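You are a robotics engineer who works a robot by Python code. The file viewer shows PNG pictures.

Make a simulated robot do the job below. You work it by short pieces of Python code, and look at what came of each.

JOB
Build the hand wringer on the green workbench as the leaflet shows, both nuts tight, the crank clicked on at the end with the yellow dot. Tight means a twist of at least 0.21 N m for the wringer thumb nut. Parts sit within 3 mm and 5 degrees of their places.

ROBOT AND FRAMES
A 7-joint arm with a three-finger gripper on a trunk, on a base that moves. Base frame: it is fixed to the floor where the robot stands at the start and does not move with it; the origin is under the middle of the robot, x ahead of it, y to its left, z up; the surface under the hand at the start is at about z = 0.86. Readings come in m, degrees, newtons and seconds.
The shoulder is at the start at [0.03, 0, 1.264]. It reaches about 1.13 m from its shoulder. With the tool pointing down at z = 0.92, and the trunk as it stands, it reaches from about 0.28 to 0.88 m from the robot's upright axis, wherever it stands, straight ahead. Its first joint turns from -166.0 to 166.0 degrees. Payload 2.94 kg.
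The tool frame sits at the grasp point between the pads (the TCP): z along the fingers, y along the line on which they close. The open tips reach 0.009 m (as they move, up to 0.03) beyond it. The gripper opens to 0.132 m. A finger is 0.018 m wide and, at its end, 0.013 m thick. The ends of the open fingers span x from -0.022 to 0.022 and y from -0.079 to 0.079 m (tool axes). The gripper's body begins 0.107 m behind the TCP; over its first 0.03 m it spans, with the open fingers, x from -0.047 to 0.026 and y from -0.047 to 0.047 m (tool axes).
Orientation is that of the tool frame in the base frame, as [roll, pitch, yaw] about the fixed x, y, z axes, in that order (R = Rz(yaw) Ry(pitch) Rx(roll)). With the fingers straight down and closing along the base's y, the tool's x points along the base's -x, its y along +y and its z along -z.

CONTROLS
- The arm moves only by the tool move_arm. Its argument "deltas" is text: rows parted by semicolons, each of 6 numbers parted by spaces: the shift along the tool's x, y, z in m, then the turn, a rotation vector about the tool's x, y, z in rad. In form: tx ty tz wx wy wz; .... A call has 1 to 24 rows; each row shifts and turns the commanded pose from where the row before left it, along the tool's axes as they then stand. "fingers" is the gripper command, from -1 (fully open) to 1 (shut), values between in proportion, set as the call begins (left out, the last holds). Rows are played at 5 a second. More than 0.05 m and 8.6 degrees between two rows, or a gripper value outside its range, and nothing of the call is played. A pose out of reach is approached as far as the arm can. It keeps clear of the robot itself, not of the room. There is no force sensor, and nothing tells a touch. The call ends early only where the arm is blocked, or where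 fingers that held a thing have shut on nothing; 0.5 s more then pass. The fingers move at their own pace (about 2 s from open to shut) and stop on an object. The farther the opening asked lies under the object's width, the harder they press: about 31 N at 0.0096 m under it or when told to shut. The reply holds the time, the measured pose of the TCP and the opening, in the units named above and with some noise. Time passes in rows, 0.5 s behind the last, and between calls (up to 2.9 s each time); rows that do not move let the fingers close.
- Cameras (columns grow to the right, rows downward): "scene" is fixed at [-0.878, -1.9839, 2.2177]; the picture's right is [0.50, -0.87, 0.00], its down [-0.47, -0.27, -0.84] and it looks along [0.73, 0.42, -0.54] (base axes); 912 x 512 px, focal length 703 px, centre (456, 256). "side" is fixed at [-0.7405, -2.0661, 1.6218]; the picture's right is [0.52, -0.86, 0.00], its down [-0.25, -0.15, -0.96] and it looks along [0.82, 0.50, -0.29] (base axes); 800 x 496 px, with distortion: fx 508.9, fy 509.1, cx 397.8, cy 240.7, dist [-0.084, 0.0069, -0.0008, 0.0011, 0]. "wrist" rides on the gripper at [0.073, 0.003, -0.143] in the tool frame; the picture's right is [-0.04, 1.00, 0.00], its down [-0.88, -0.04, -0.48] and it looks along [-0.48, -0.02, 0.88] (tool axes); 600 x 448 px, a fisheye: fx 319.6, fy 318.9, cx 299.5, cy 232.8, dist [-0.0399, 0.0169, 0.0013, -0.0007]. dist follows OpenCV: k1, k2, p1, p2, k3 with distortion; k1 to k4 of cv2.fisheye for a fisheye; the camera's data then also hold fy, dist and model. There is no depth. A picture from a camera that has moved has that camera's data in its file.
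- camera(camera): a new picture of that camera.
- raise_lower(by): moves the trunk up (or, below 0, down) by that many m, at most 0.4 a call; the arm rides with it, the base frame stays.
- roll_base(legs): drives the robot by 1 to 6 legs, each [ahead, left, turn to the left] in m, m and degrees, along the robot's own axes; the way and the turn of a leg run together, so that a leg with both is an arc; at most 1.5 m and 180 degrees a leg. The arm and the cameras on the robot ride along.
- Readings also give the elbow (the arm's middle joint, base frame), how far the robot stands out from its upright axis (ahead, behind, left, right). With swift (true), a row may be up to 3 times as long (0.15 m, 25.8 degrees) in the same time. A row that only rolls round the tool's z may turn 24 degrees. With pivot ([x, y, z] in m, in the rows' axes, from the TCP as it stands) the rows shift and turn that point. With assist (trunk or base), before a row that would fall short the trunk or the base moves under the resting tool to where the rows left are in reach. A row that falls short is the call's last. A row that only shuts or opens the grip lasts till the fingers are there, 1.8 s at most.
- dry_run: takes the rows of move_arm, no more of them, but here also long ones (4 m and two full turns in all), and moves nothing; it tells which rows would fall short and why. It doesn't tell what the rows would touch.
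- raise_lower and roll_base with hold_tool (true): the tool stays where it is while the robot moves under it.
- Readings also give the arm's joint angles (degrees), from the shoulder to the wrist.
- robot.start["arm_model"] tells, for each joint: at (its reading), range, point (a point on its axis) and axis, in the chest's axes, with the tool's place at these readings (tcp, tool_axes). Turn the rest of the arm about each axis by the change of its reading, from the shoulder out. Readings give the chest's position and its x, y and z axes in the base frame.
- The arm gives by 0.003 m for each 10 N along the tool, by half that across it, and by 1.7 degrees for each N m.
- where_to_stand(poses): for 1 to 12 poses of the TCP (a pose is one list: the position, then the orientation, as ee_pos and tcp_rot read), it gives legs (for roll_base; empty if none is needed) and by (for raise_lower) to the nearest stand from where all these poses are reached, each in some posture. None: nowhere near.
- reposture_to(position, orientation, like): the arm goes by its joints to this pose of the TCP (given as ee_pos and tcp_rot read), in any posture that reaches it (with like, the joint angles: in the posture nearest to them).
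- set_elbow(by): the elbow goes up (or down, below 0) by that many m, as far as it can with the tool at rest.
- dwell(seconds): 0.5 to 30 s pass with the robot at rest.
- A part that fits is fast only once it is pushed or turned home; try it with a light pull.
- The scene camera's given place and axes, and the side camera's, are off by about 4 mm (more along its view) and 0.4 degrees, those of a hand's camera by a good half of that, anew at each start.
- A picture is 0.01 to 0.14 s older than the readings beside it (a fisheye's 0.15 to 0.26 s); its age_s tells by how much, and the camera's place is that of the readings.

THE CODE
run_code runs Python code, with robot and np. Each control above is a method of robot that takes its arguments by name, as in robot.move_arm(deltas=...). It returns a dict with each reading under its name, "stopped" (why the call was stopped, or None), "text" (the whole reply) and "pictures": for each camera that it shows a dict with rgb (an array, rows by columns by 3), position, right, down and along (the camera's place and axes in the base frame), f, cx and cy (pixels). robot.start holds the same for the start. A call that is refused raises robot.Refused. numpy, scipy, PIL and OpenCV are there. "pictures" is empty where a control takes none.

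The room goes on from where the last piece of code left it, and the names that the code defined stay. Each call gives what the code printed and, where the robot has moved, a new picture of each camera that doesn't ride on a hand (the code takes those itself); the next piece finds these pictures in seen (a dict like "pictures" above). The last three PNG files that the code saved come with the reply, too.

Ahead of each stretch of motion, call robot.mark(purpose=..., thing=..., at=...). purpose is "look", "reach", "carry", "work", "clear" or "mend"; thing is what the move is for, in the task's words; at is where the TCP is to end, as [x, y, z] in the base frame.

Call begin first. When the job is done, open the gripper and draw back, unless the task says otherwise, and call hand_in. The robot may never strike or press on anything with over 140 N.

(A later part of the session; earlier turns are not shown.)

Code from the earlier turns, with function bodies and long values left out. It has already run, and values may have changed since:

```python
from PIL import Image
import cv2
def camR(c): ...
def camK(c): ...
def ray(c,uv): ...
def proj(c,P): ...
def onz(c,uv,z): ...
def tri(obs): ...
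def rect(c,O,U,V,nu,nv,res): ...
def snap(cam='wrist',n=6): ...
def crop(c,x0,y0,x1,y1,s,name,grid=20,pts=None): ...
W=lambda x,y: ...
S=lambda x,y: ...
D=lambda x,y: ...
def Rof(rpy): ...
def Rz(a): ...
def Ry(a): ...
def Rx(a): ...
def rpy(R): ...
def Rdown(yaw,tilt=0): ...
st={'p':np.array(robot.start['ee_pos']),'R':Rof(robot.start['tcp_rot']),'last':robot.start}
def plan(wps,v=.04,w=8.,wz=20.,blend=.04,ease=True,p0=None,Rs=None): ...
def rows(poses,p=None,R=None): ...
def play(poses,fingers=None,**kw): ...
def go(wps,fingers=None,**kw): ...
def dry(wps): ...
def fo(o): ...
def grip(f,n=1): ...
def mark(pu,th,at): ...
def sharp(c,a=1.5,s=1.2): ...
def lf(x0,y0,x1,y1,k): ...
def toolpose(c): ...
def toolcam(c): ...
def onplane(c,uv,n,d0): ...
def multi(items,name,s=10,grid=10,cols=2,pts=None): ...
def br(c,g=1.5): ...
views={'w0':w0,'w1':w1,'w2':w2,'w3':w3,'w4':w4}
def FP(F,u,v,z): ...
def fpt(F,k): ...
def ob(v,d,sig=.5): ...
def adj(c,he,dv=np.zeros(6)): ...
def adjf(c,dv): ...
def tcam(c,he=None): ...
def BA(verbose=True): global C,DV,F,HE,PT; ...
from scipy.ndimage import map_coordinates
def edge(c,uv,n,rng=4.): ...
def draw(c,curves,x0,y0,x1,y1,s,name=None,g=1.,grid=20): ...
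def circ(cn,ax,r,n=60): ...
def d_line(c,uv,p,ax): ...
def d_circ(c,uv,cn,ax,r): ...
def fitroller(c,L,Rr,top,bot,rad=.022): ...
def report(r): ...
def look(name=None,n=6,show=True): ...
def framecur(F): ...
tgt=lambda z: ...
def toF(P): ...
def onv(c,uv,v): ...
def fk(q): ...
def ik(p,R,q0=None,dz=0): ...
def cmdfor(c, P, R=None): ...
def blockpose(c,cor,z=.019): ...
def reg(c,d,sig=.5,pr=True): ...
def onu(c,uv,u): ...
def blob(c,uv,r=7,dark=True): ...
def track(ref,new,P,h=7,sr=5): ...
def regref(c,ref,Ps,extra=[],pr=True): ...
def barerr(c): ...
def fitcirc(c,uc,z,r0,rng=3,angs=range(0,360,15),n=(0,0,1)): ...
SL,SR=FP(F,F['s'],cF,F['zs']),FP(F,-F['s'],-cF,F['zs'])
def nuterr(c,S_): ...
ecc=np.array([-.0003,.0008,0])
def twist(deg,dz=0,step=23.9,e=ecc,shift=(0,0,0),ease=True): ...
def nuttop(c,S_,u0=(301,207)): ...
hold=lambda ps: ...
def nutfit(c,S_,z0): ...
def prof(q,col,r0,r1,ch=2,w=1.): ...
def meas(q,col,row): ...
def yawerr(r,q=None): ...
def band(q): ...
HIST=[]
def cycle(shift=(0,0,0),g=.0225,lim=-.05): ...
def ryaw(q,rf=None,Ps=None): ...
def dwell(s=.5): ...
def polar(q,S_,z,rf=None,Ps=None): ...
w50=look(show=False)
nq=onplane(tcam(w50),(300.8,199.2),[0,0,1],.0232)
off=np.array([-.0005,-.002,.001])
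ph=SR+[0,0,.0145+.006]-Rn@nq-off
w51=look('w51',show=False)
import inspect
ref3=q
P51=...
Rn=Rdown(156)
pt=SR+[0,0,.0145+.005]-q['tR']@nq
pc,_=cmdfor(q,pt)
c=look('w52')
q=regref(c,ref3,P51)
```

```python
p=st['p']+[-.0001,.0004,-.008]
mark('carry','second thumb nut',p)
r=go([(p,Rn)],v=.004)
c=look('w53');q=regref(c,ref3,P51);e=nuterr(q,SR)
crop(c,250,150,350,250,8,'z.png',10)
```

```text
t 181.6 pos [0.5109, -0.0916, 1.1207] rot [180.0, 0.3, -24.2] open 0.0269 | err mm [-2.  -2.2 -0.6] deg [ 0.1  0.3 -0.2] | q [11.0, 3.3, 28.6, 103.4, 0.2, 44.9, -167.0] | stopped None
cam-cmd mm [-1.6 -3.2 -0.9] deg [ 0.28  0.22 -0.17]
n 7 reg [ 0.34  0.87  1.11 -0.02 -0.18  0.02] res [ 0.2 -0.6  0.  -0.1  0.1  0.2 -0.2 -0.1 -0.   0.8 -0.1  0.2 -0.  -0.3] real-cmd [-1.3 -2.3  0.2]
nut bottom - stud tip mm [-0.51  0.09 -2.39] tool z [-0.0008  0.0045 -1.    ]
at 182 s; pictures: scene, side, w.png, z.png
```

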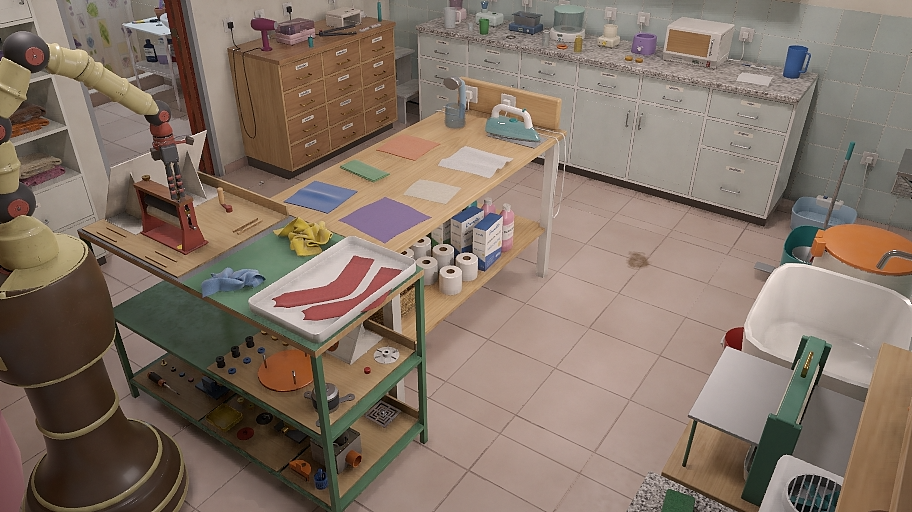

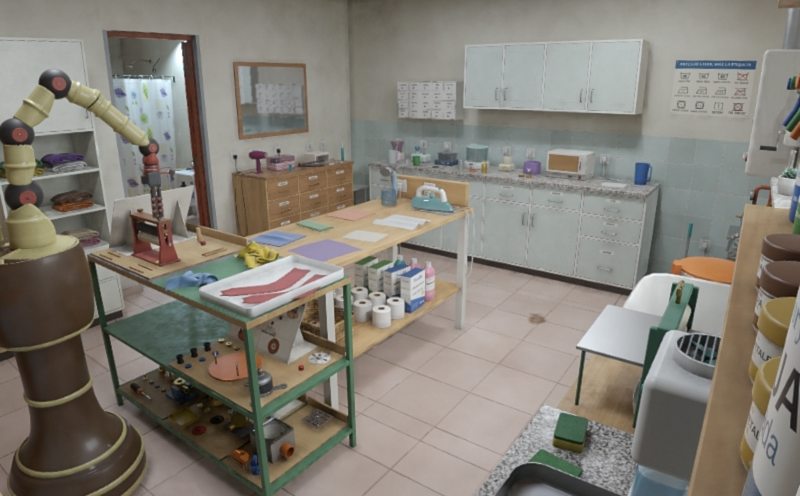

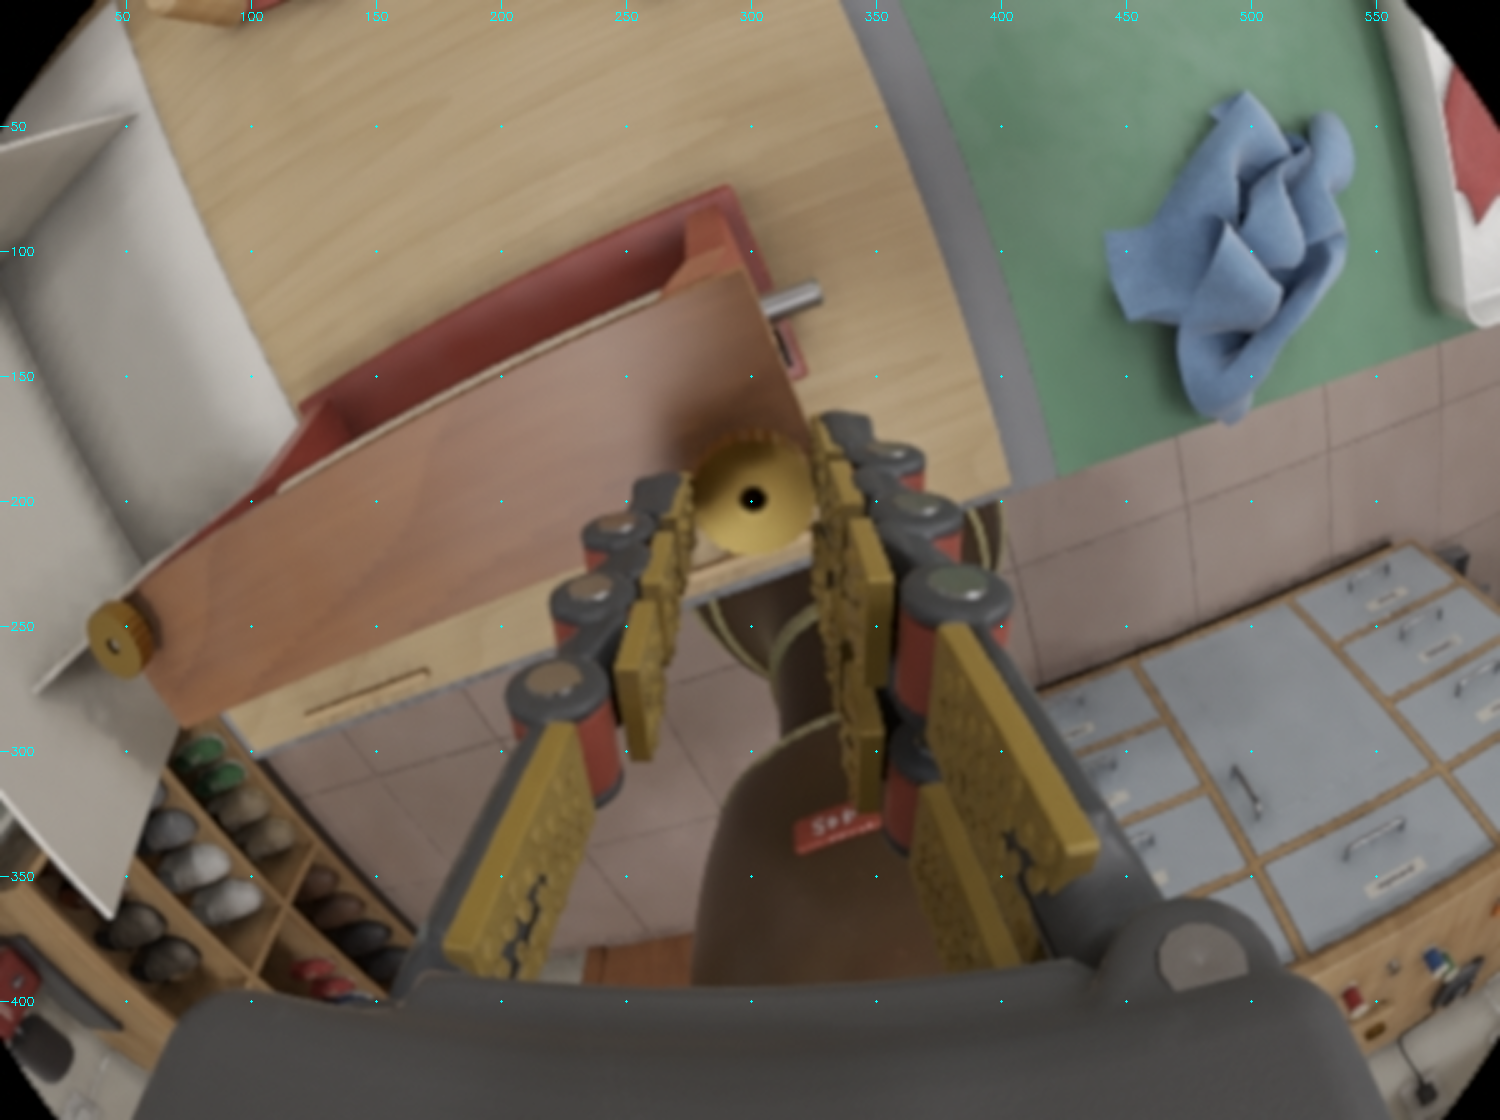

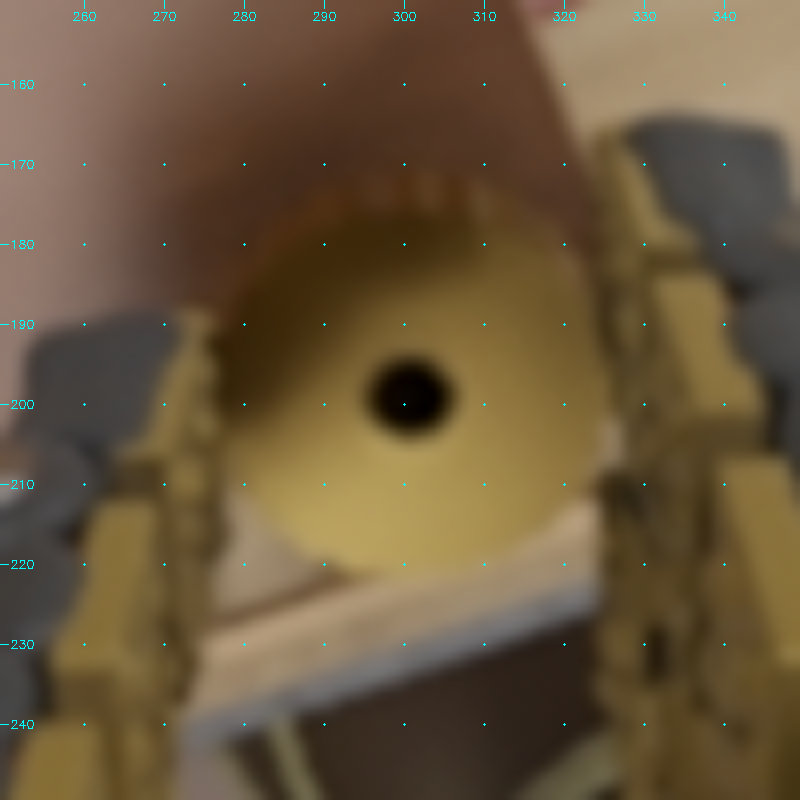

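```python
mark('work','second thumb nut',st['p']+[0,0,-.0025])
e2=np.array([.0026,.0005,0])
r=play(twist(335,-.0025,17,e=e2))
c=look('w54');q=regref(c,ref3,P51);e=nuterr(q,SR);print(yawerr(r,c))
crop(c,250,150,350,250,8,'z.png',10)
```

```text
t 186.3 pos [0.5112, -0.0919, 1.1184] rot [180.0, 0.0, 1.0] open 0.0269 | err mm [-1.2 -1.4 -0.4] deg [-0. -0.  0.] | q [11.0, 2.8, 29.4, 103.1, 0.1, 44.5, 168.1] | stopped None
cam-cmd mm [-0.2 -2.4  0.7] deg [ 0.1   0.01 -0.14]
n 3 reg [ 0.97 -0.02 -0.44  0.21 -0.06  0.58] res [ 0.9 -0.6 -0.1  0.7 -0.4 -0.1] real-cmd [ 0.8 -2.4  0.3]
nut bottom - stud tip mm [ 1.65  0.13 -4.83] tool z [ 0.0008  0.0055 -1.    ]
-0.07167096507207085
at 186 s; pictures: scene, side, w.png, z.png
```

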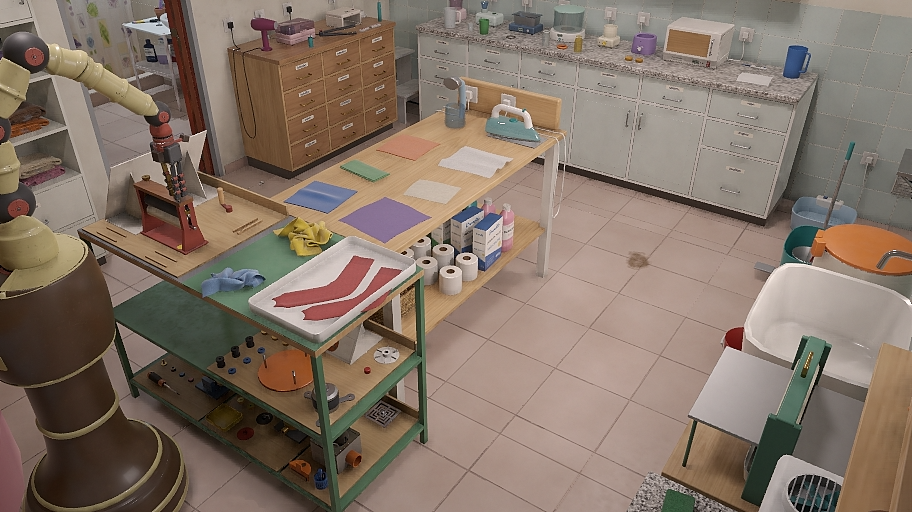

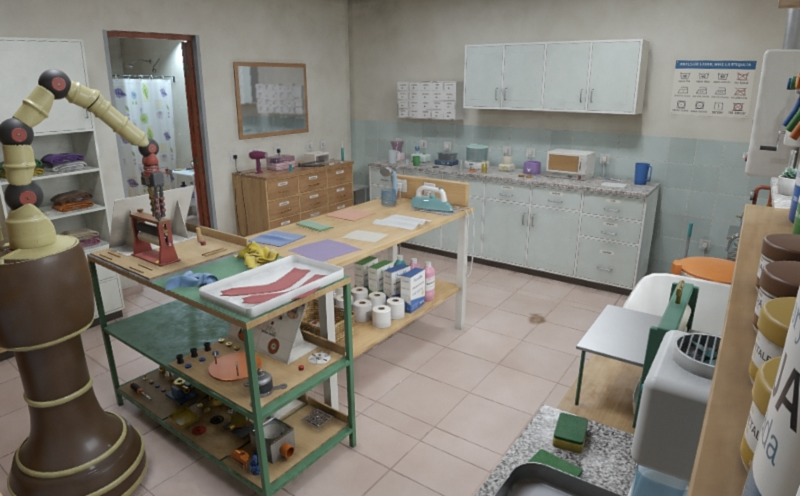

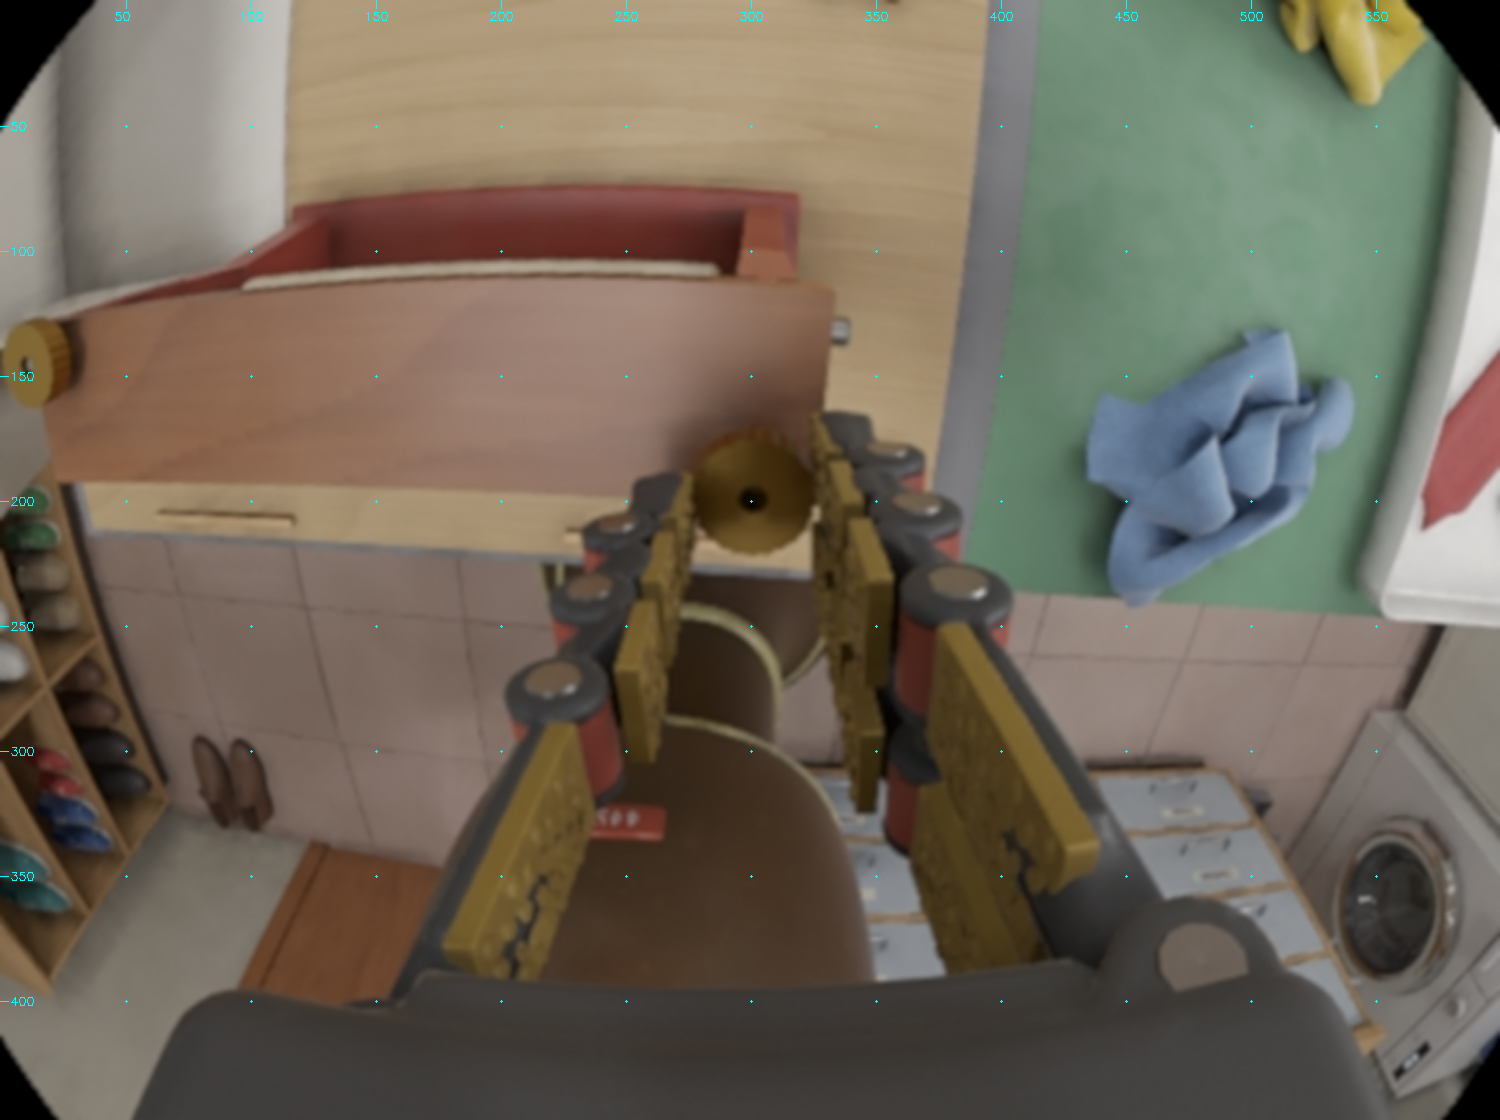

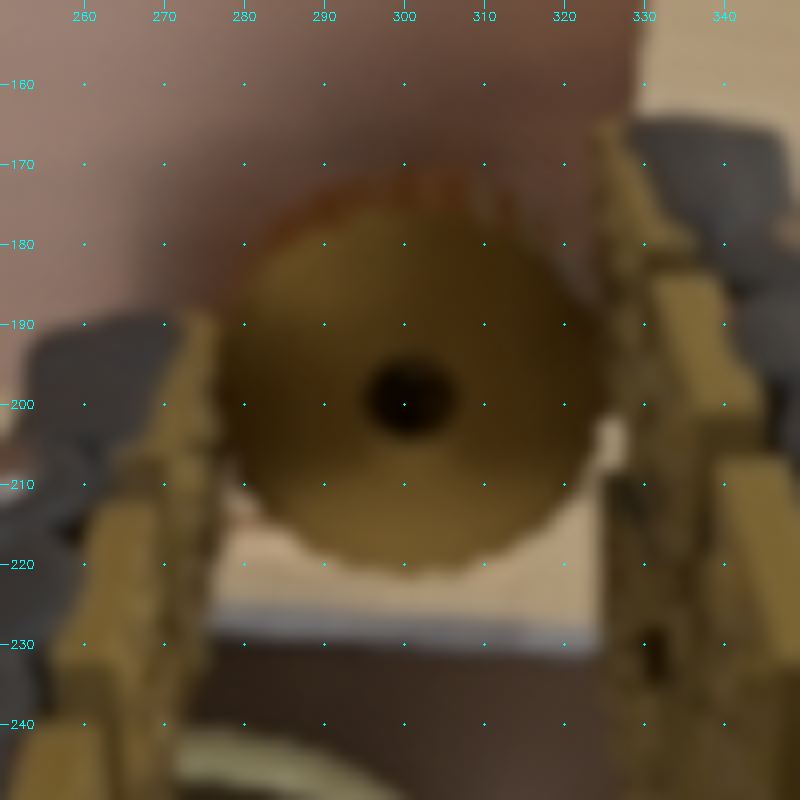

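```python
sh=st['R']@(e2-ecc)
mark('work','second thumb nut',st['p']+sh+[0,0,-.005])
r=play([(st['p'],st['R'])]+twist(-335,-.005,shift=sh),fo(.036))
c=look('w55');q=regref(c,ref3,P51)
crop(c,250,150,350,250,8,'z.png',10)
print(q['tR'].T@(SR-q['tp']))
```

```text
t 190.3 pos [0.514, -0.0921, 1.115] rot [179.9, 0.3, -24.1] open 0.0366 | err mm [-1.6 -1.8  1.2] deg [ 0.   0.3 -0.1] | q [10.9, 3.3, 30.1, 102.2, -0.1, 44.4, -166.8] | stopped None
cam-cmd mm [-0.  -2.3  0.5] deg [0.04 0.26 0.03]
n 3 reg [-0.93 -0.45 -0.96 -0.44  0.04  0.06] res [ 0.3 -1.8  0.3  0.2 -0.4  0.1] real-cmd [-0.9 -2.7 -0.4]
[-0.0003  0.0001  0.0272]
at 190 s; pictures: scene, side, w.png, z.png
```

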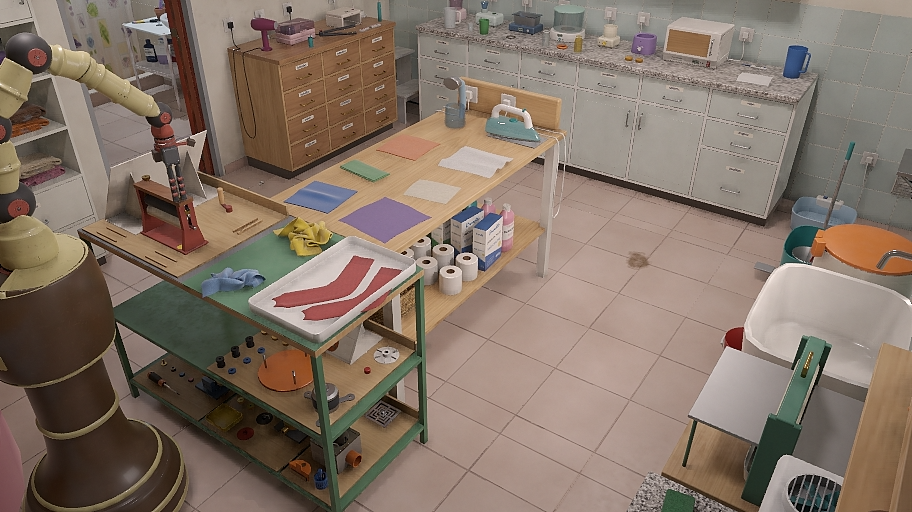

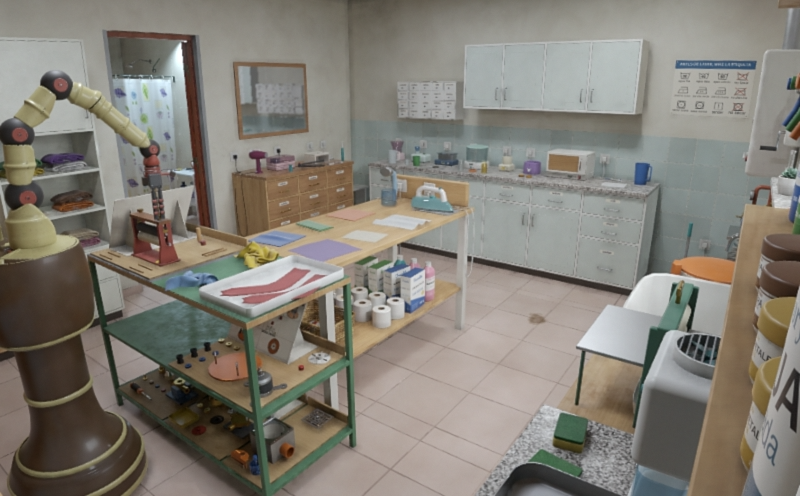

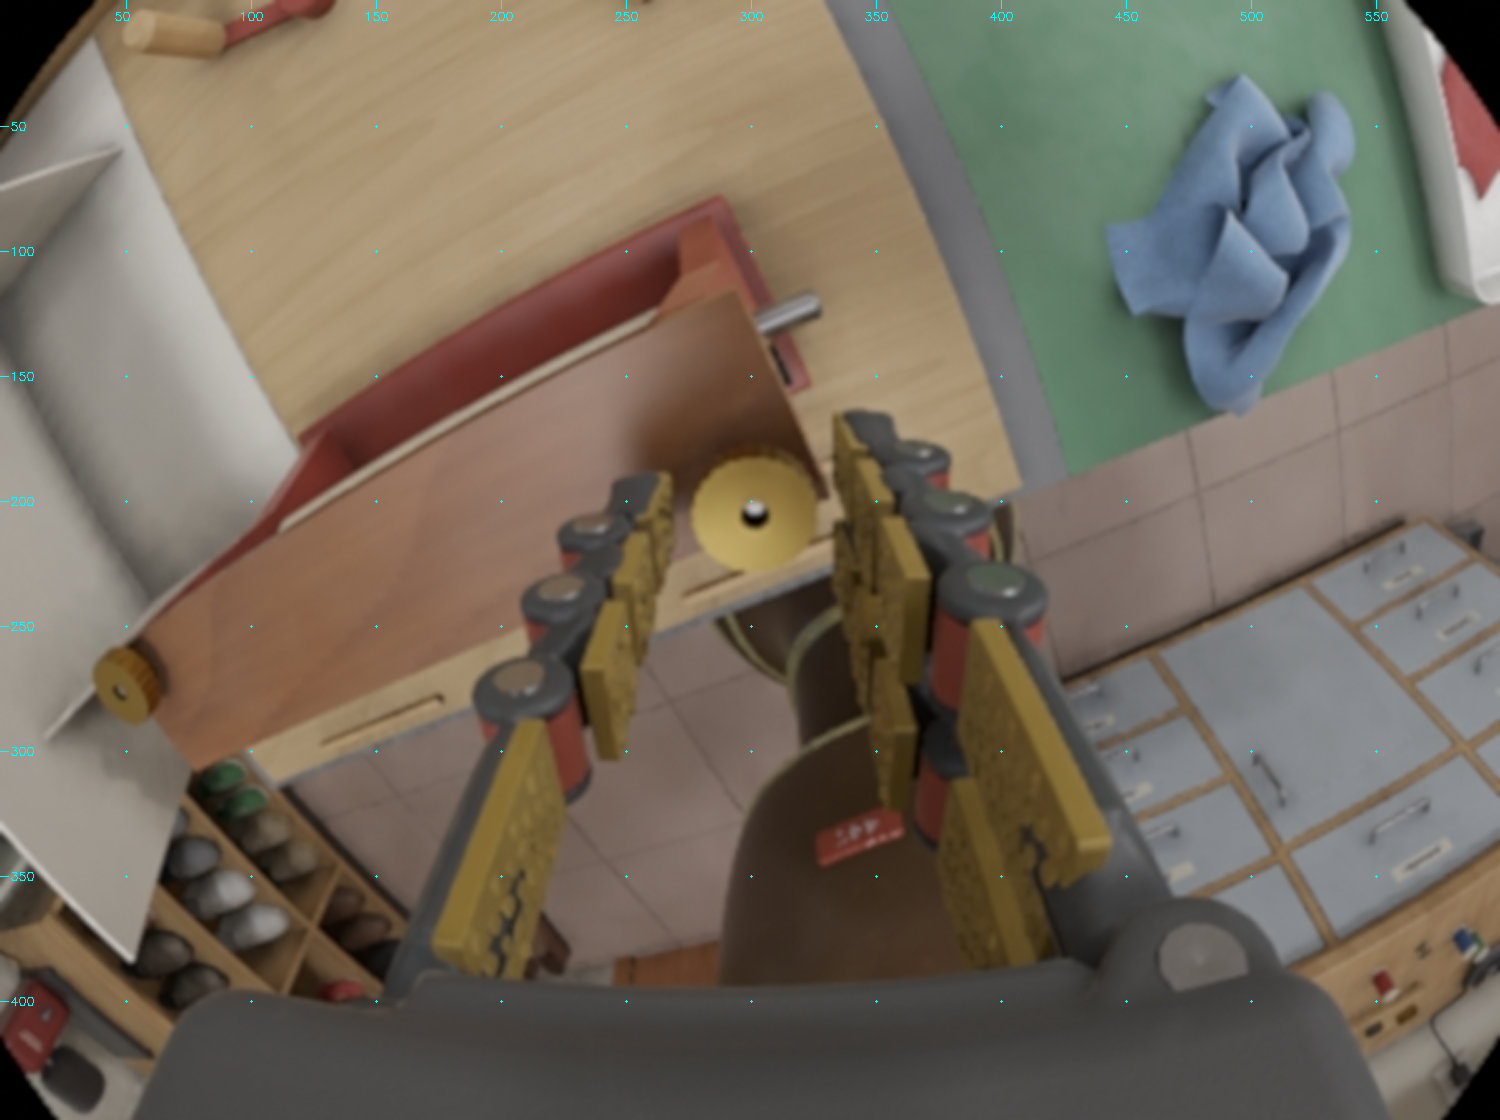

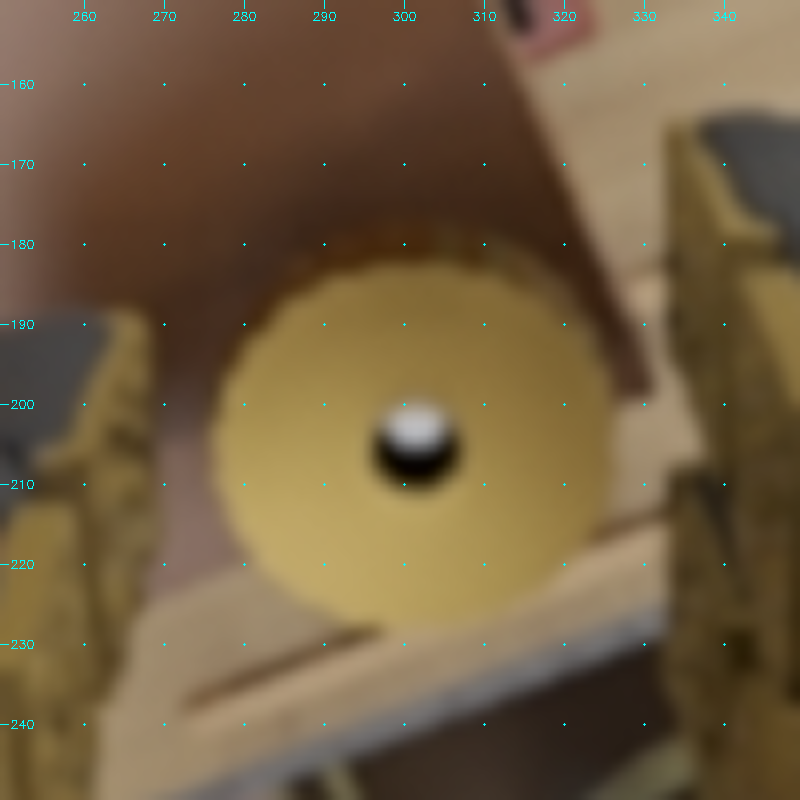

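```python
band(c)
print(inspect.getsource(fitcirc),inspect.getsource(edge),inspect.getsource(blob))
for a,b in HIST:
    if b is not None: print(np.round(b['cp'],4));band(b)
c2=look('w55b',show=False);q=regref(c2,ref3,P51);print(q['tR'].T@(SR-q['tp']));band(c2)
tc=tcam(c2)
draw(tc,[circ(np.array([-.0003,.0008,.019]),.0145),circ(np.array([-.0003,.0008,.019]),.003)],250,150,350,250,8,'z.png',1,10)
```

```text
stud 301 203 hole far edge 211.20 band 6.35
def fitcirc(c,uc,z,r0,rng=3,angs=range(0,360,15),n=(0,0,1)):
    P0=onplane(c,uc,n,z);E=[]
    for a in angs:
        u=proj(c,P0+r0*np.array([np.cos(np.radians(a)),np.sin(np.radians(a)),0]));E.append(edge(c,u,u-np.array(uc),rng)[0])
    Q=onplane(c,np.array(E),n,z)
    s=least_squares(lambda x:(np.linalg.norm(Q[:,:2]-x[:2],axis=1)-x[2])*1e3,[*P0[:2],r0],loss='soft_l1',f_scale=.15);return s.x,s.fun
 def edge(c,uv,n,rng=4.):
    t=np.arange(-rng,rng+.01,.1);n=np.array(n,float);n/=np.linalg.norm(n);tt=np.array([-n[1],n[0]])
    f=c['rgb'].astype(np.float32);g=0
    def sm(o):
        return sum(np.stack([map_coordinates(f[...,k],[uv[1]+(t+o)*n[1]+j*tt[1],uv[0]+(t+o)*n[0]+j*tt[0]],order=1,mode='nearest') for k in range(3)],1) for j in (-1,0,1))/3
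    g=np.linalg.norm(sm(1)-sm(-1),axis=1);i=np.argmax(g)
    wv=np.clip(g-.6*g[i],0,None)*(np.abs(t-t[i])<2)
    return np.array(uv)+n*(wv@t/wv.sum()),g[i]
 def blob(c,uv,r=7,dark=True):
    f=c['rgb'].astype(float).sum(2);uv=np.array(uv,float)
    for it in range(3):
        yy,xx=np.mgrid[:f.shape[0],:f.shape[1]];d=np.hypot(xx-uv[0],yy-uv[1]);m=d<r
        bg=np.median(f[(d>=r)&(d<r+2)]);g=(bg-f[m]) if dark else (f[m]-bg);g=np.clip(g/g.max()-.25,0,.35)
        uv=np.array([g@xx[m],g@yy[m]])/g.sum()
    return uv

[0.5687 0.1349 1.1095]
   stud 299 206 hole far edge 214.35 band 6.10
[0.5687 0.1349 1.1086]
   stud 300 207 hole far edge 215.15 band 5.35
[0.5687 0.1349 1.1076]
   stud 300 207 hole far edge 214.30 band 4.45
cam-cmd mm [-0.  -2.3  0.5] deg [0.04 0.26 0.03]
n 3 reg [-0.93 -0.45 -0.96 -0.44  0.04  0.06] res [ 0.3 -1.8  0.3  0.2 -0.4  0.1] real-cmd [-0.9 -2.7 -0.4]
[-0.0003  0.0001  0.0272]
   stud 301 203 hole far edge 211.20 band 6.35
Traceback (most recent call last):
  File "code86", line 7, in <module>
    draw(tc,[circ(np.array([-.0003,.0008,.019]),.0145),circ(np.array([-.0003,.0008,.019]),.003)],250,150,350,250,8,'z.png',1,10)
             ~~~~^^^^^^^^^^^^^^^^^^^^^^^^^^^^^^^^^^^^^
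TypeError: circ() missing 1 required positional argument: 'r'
at 190 s; pictures: none, as the robot has not moved
```

```python
HIST.clear()
p1=st['p']+st['R']@np.array([0,.0006,0])+[0,0,-.0038]
mark('work','second thumb nut',p1+[0,0,-.003])
p0=st['p'].copy();st['p']=p1;tw=twist(335,-.00093);st['p']=p0
r=play([(p1,st['R']),(p1,st['R'])]+tw,fo(.0225));a=look(show=False,n=3);y=yawerr(r,a);print('yaw lag',y)
if not r['stopped']:
    r=play([(st['p'],st['R'])]+twist(-335),fo(.036));b=look(show=False,n=5);band(b);HIST.append((a,b))
    crop(a,250,150,350,250,6,'z0.png',10);crop(b,250,150,350,250,6,'z.png',10)
```

```text
t 194.3 pos [0.514, -0.0931, 1.108] rot [-179.9, 0.0, 0.6] open 0.0275 | err mm [-1.1 -2.4 -1.1] deg [ 0.1  0.  -0.4] | q [11.1, 4.3, 28.7, 103.6, 0.4, 43.0, 168.0] | stopped None
cam-cmd mm [-0.1 -2.8  0.8] deg [ 0.15 -0.09 -0.35]
yaw lag -0.37287005121320765
t 198.5 pos [0.5142, -0.0943, 1.1089] rot [-180.0, 0.4, -23.9] open 0.0363 | err mm [-1.2 -3.4 -0.2] deg [0.2 0.4 0.1] | q [11.1, 5.1, 28.0, 103.7, 0.3, 43.4, -167.5] | stopped None
cam-cmd mm [-0.5 -3.1  1.1] deg [0.27 0.27 0.19]
   stud 300 207 hole far edge 215.40 band 6.00
at 198 s; pictures: scene, side, z0.png, z.png
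```

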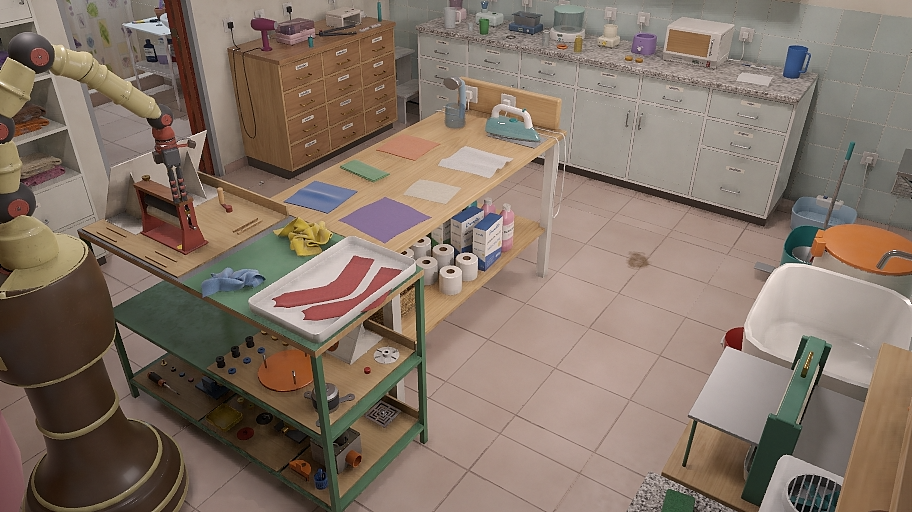

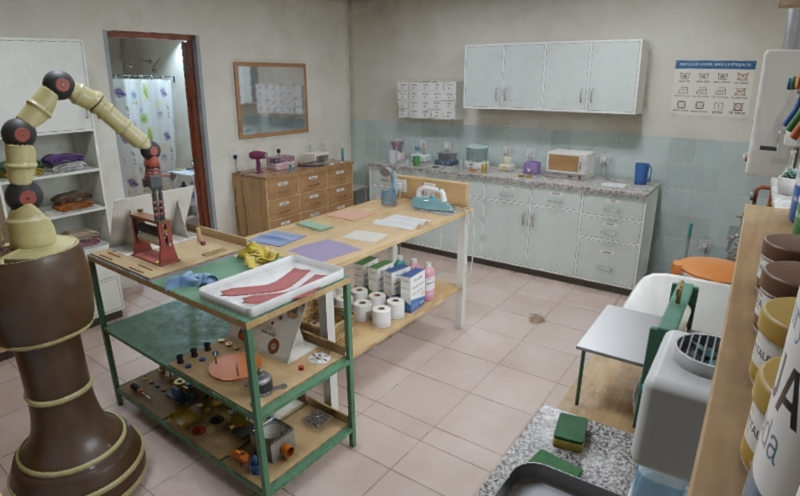

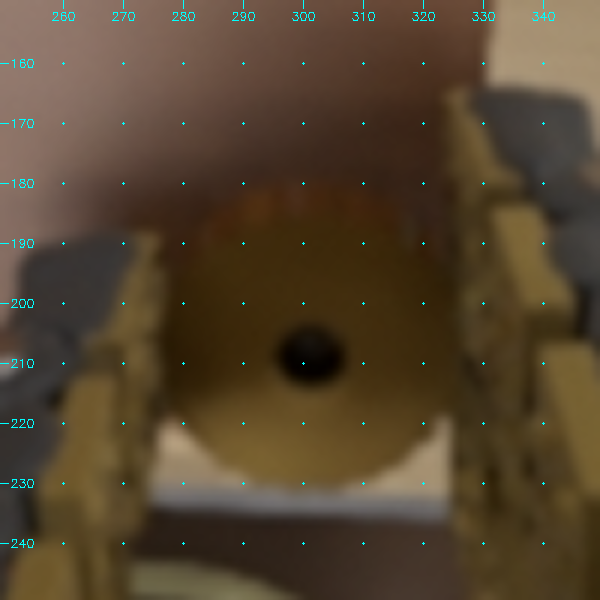

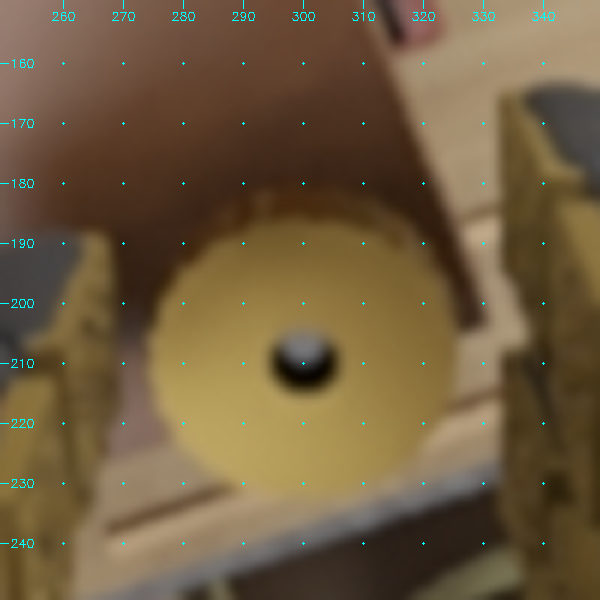

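```python
mark('work','second thumb nut',st['p']+[0,0,-.002])
for i in range(3):
    ok=cycle(lim=-.1)
    if not ok: break
print(i,ok,st['p'])
a,b=HIST[-1]
crop(a,250,150,350,250,6,'z0.png',10)
if b is not None: crop(b,250,150,350,250,6,'z.png',10)
```

```text
t 202.7 pos [0.5121, -0.0925, 1.1072] rot [-179.8, -0.1, 0.7] open 0.0267 | err mm [-3.  -1.8 -0.9] deg [ 0.2 -0.1 -0.3] | q [11.1, 4.2, 29.2, 103.4, 0.3, 42.9, 167.9] | stopped None
cam-cmd mm [-0.7 -2.5  0.5] deg [ 0.23 -0.08 -0.27]
   yaw lag -0.28
t 206.9 pos [0.5141, -0.0942, 1.1065] rot [-180.0, 0.0, -24.2] open 0.0364 | err mm [-1.3 -3.3 -1.6] deg [ 0.  -0.  -0.2] | q [11.1, 4.9, 28.3, 103.7, 0.2, 43.0, -167.0] | stopped None
cam-cmd mm [-0.4 -3.9 -0.6] deg [ 0.11  0.04 -0.27]
   stud 300 207 hole far edge 215.60 band 5.40
t 210.9 pos [0.5136, -0.0929, 1.1071] rot [-179.9, 0.0, 0.7] open 0.0267 | err mm [-1.5 -2.2 -0.1] deg [ 0.1  0.  -0.3] | q [11.1, 4.3, 29.2, 103.3, 0.3, 42.9, 167.9] | stopped None
cam-cmd mm [ 0.1 -2.2 -0.1] deg [ 0.23 -0.09 -0.17]
   yaw lag -0.23
t 215.1 pos [0.5151, -0.0939, 1.1071] rot [180.0, 0.4, -23.8] open 0.0358 | err mm [-0.3 -3.  -0.1] deg [0.2 0.4 0.2] | q [11.1, 5.1, 28.1, 103.7, 0.2, 43.1, -167.4] | stopped None
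cam-cmd mm [ 0.1 -3.   0.4] deg [0.31 0.18 0.05]
   stud 300 207 hole far edge 214.50 band 5.00
t 219.5 pos [0.5142, -0.0925, 1.105] rot [-180.0, 0.3, 0.7] open 0.0266 | err mm [-0.9 -1.8 -1.3] deg [-0.   0.3 -0.3] | q [11.1, 4.6, 29.2, 103.2, 0.2, 43.2, 168.0] | stopped None
cam-cmd mm [-0.7 -2.9  0.4] deg [ 0.27  0.25 -0.34]
   yaw lag -0.32
t 223.6 pos [0.5126, -0.0933, 1.1052] rot [179.9, 0.3, -23.9] open 0.0363 | err mm [-2.8 -2.4 -1.1] deg [0.  0.3 0.1] | q [11.1, 4.0, 30.1, 102.7, 0.0, 43.2, -167.1] | stopped None
cam-cmd mm [-1.9 -4.4 -1.4] deg [0.07 0.22 0.01]
   stud 299 206 hole far edge 213.45 band 4.30
2 True [ 0.5154 -0.0909  1.1063]
at 224 s; pictures: scene, side, z0.png, z.png
```

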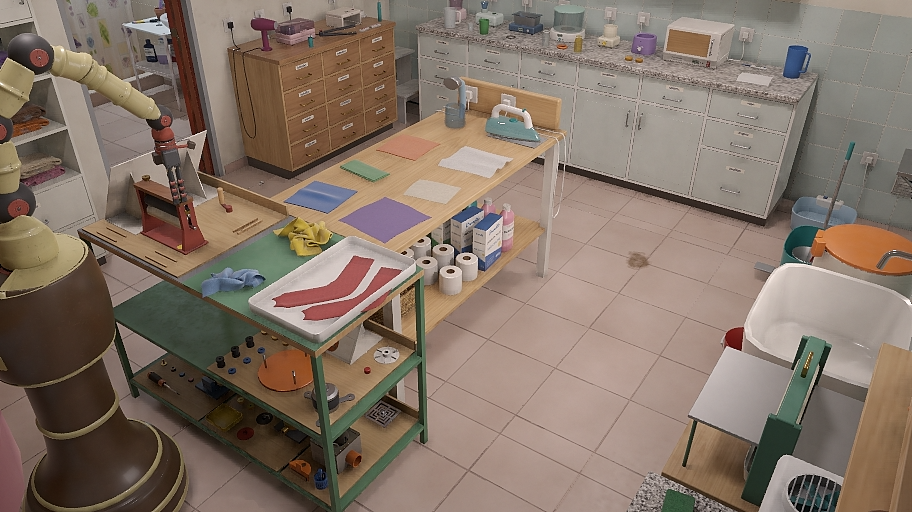

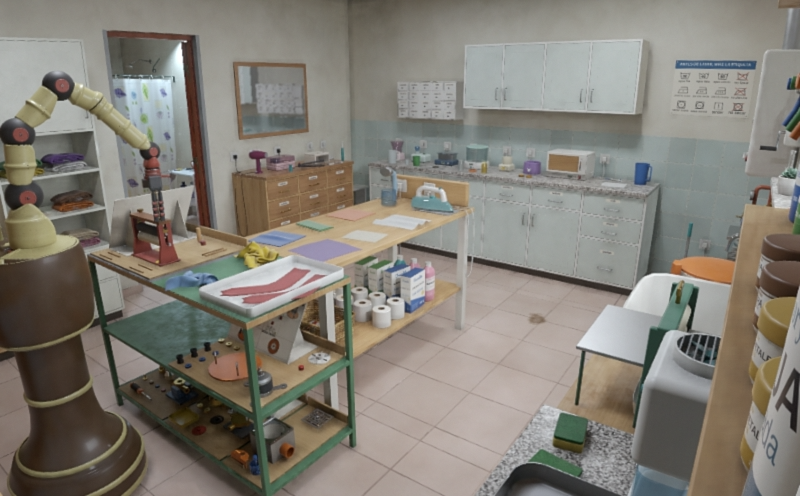

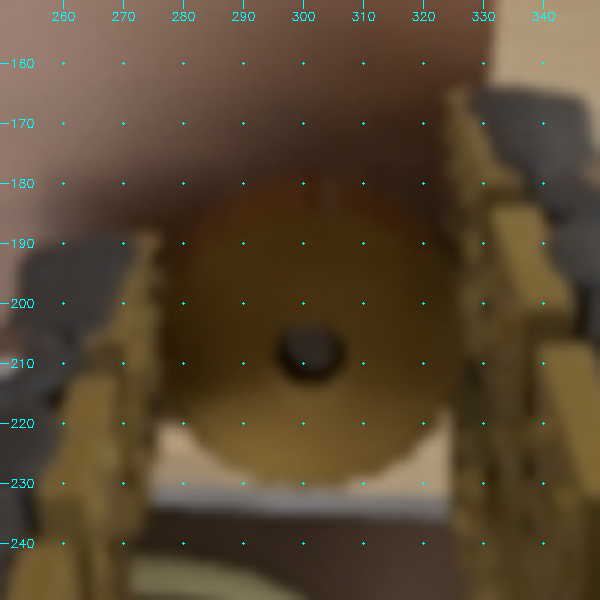

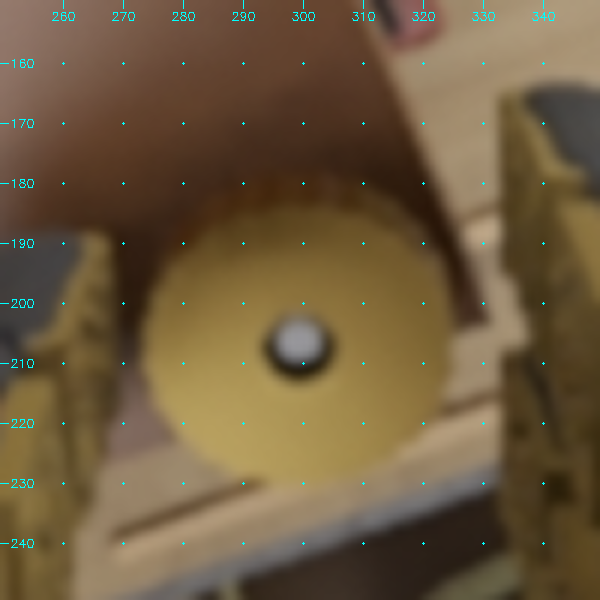

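```python
mark('work','second thumb nut',st['p']+[0,0,-.0005])
r=grip(1);a=look(show=False,n=3);print('lag0',yawerr(r,a));T=[a]
tot=0
while tot<330:
    r=play(twist(83,-.0002,18));tot+=83;a=look(show=False,n=3);y=yawerr(r,a);print(tot,'lag',round(y,2));T.append(a)
    if y>.3 or r['stopped']: break
crop(a,0,0,600,448,2.5,'w.png',50)
```

```text
t 224.6 pos [0.5136, -0.0909, 1.1062] rot [-179.8, 0.1, -24.2] open 0.0271 | err mm [-1.8 -0.  -0.1] deg [ 0.2  0.  -0.2] | q [11.2, 3.9, 30.2, 102.8, 0.5, 43.1, -167.4] | stopped None
cam-cmd mm [-2.4 -1.9 -1.1] deg [ 0.36  0.   -0.11]
lag0 -0.15668745739685114
t 226.2 pos [0.5145, -0.0923, 1.1049] rot [179.9, 0.4, -106.9] open 0.0268 | err mm [-1.  -0.3 -1.2] deg [ 0.4 -0.   0.1] | q [11.4, 4.0, 30.3, 102.6, 0.8, 43.0, -85.1] | stopped None
cam-cmd mm [-1.2 -1.2 -0.5] deg [ 0.36 -0.06  0.23]
83 lag 0.16
t 227.9 pos [0.5122, -0.0926, 1.1047] rot [179.9, 0.0, 170.4] open 0.0268 | err mm [-2.2 -0.4 -1.2] deg [ 0.1 -0.   0.4] | q [11.4, 3.8, 30.4, 102.7, 0.5, 42.9, -2.1] | stopped None
cam-cmd mm [-1.7 -1.5 -1.1] deg [ 0.08 -0.06  0.51]
166 lag 0.46
at 228 s; pictures: scene, side, w.png
```

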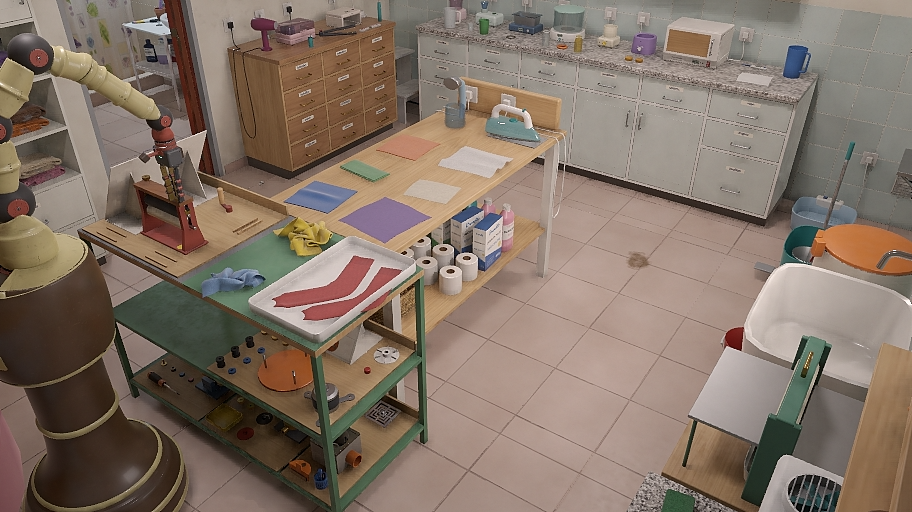

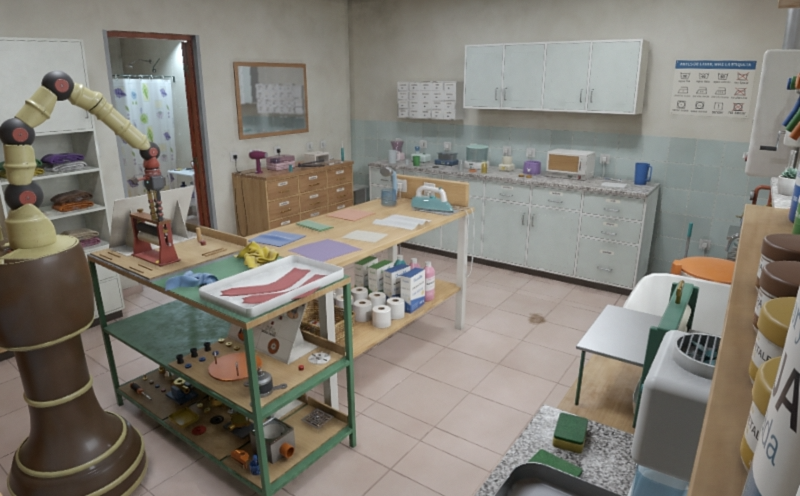

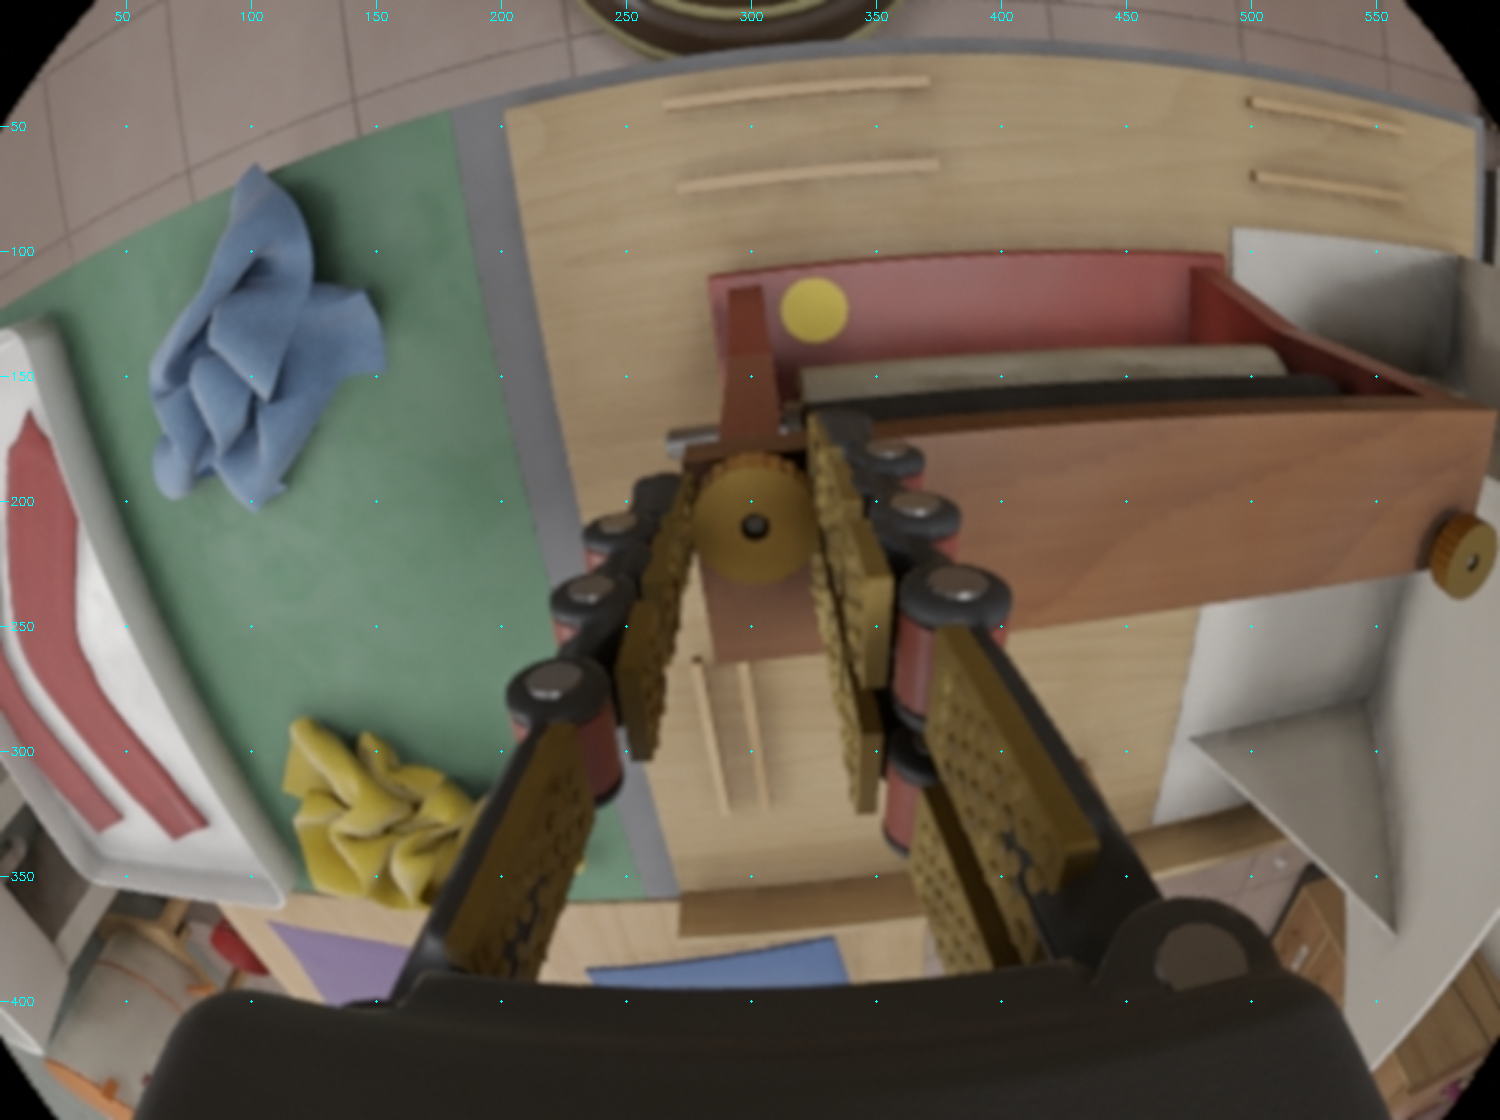

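```python
a0=look('w56',show=False,n=8)
r=play(twist(22,0,7));a1=look('w57',show=False,n=8);print('lag',yawerr(r,a1))
def knurl(c):
    tc=tcam(c);h=blob(c,(301,209),7);P0=onplane(tc,h,(0,0,1),.018);an=np.radians(np.arange(-50,50.1,.5))
    o=0
    for z in (.002,.003,.004,.005):
        u=proj(tc,P0+np.c_[.0142*np.cos(an),.0142*np.sin(an),z+0*an]);o=o+map_coordinates(c['rgb'].astype(float).sum(2),[u[:,1],u[:,0]],order=3)
    return o/4
ims=[cv2.resize(np.clip(x['rgb'][172:240,268:335].astype(np.float32)*2,0,255).astype(np.uint8),None,fx=7,fy=7,interpolation=cv2.INTER_CUBIC) for x in (T[0],T[1],a0,a1)]
Image.fromarray(np.vstack([np.hstack(ims[:2]),np.hstack(ims[2:])])).save('z.png')
from scipy.ndimage import gaussian_filter1d
for x in (T[0],T[1],a0,a1):
    k=knurl(x);k=(k-gaussian_filter1d(k,20))*np.hanning(len(k));an=np.arange(-50,50.1,.5)
    S=[(abs((k*np.exp(-2j*np.pi*an/p)).sum()),p) for p in np.arange(8,25,.25)];print(max(S),[ (p,np.round(np.angle((k*np.exp(-2j*np.pi*an/p)).sum())/2/np.pi*p,1)) for p in (12,15)])
```

```text
cam-cmd mm [-1.7 -1.5 -1.1] deg [ 0.08 -0.06  0.51]
t 229.2 pos [0.5124, -0.0927, 1.1047] rot [179.6, 0.0, 148.3] open 0.0268 | err mm [-1.7 -0.7 -1.2] deg [ 0.3 -0.2  0.3] | q [11.4, 3.6, 30.5, 102.9, 0.6, 42.7, 19.9] | stopped None
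cam-cmd mm [-1.8 -3.  -1.4] deg [ 0.19 -0.15  0.33]
lag 0.31377010614717266
(245.63206205650474, 14.25) [(12, -1.3), (15, 1.3)]
(459.4513609236124, 23.25) [(12, 3.0), (15, 5.4)]
(399.5236760939518, 16.75) [(12, 5.9), (15, -4.4)]
(609.8795350023505, 14.75) [(12, -1.9), (15, -0.2)]
at 229 s; pictures: scene, side, z.png
```

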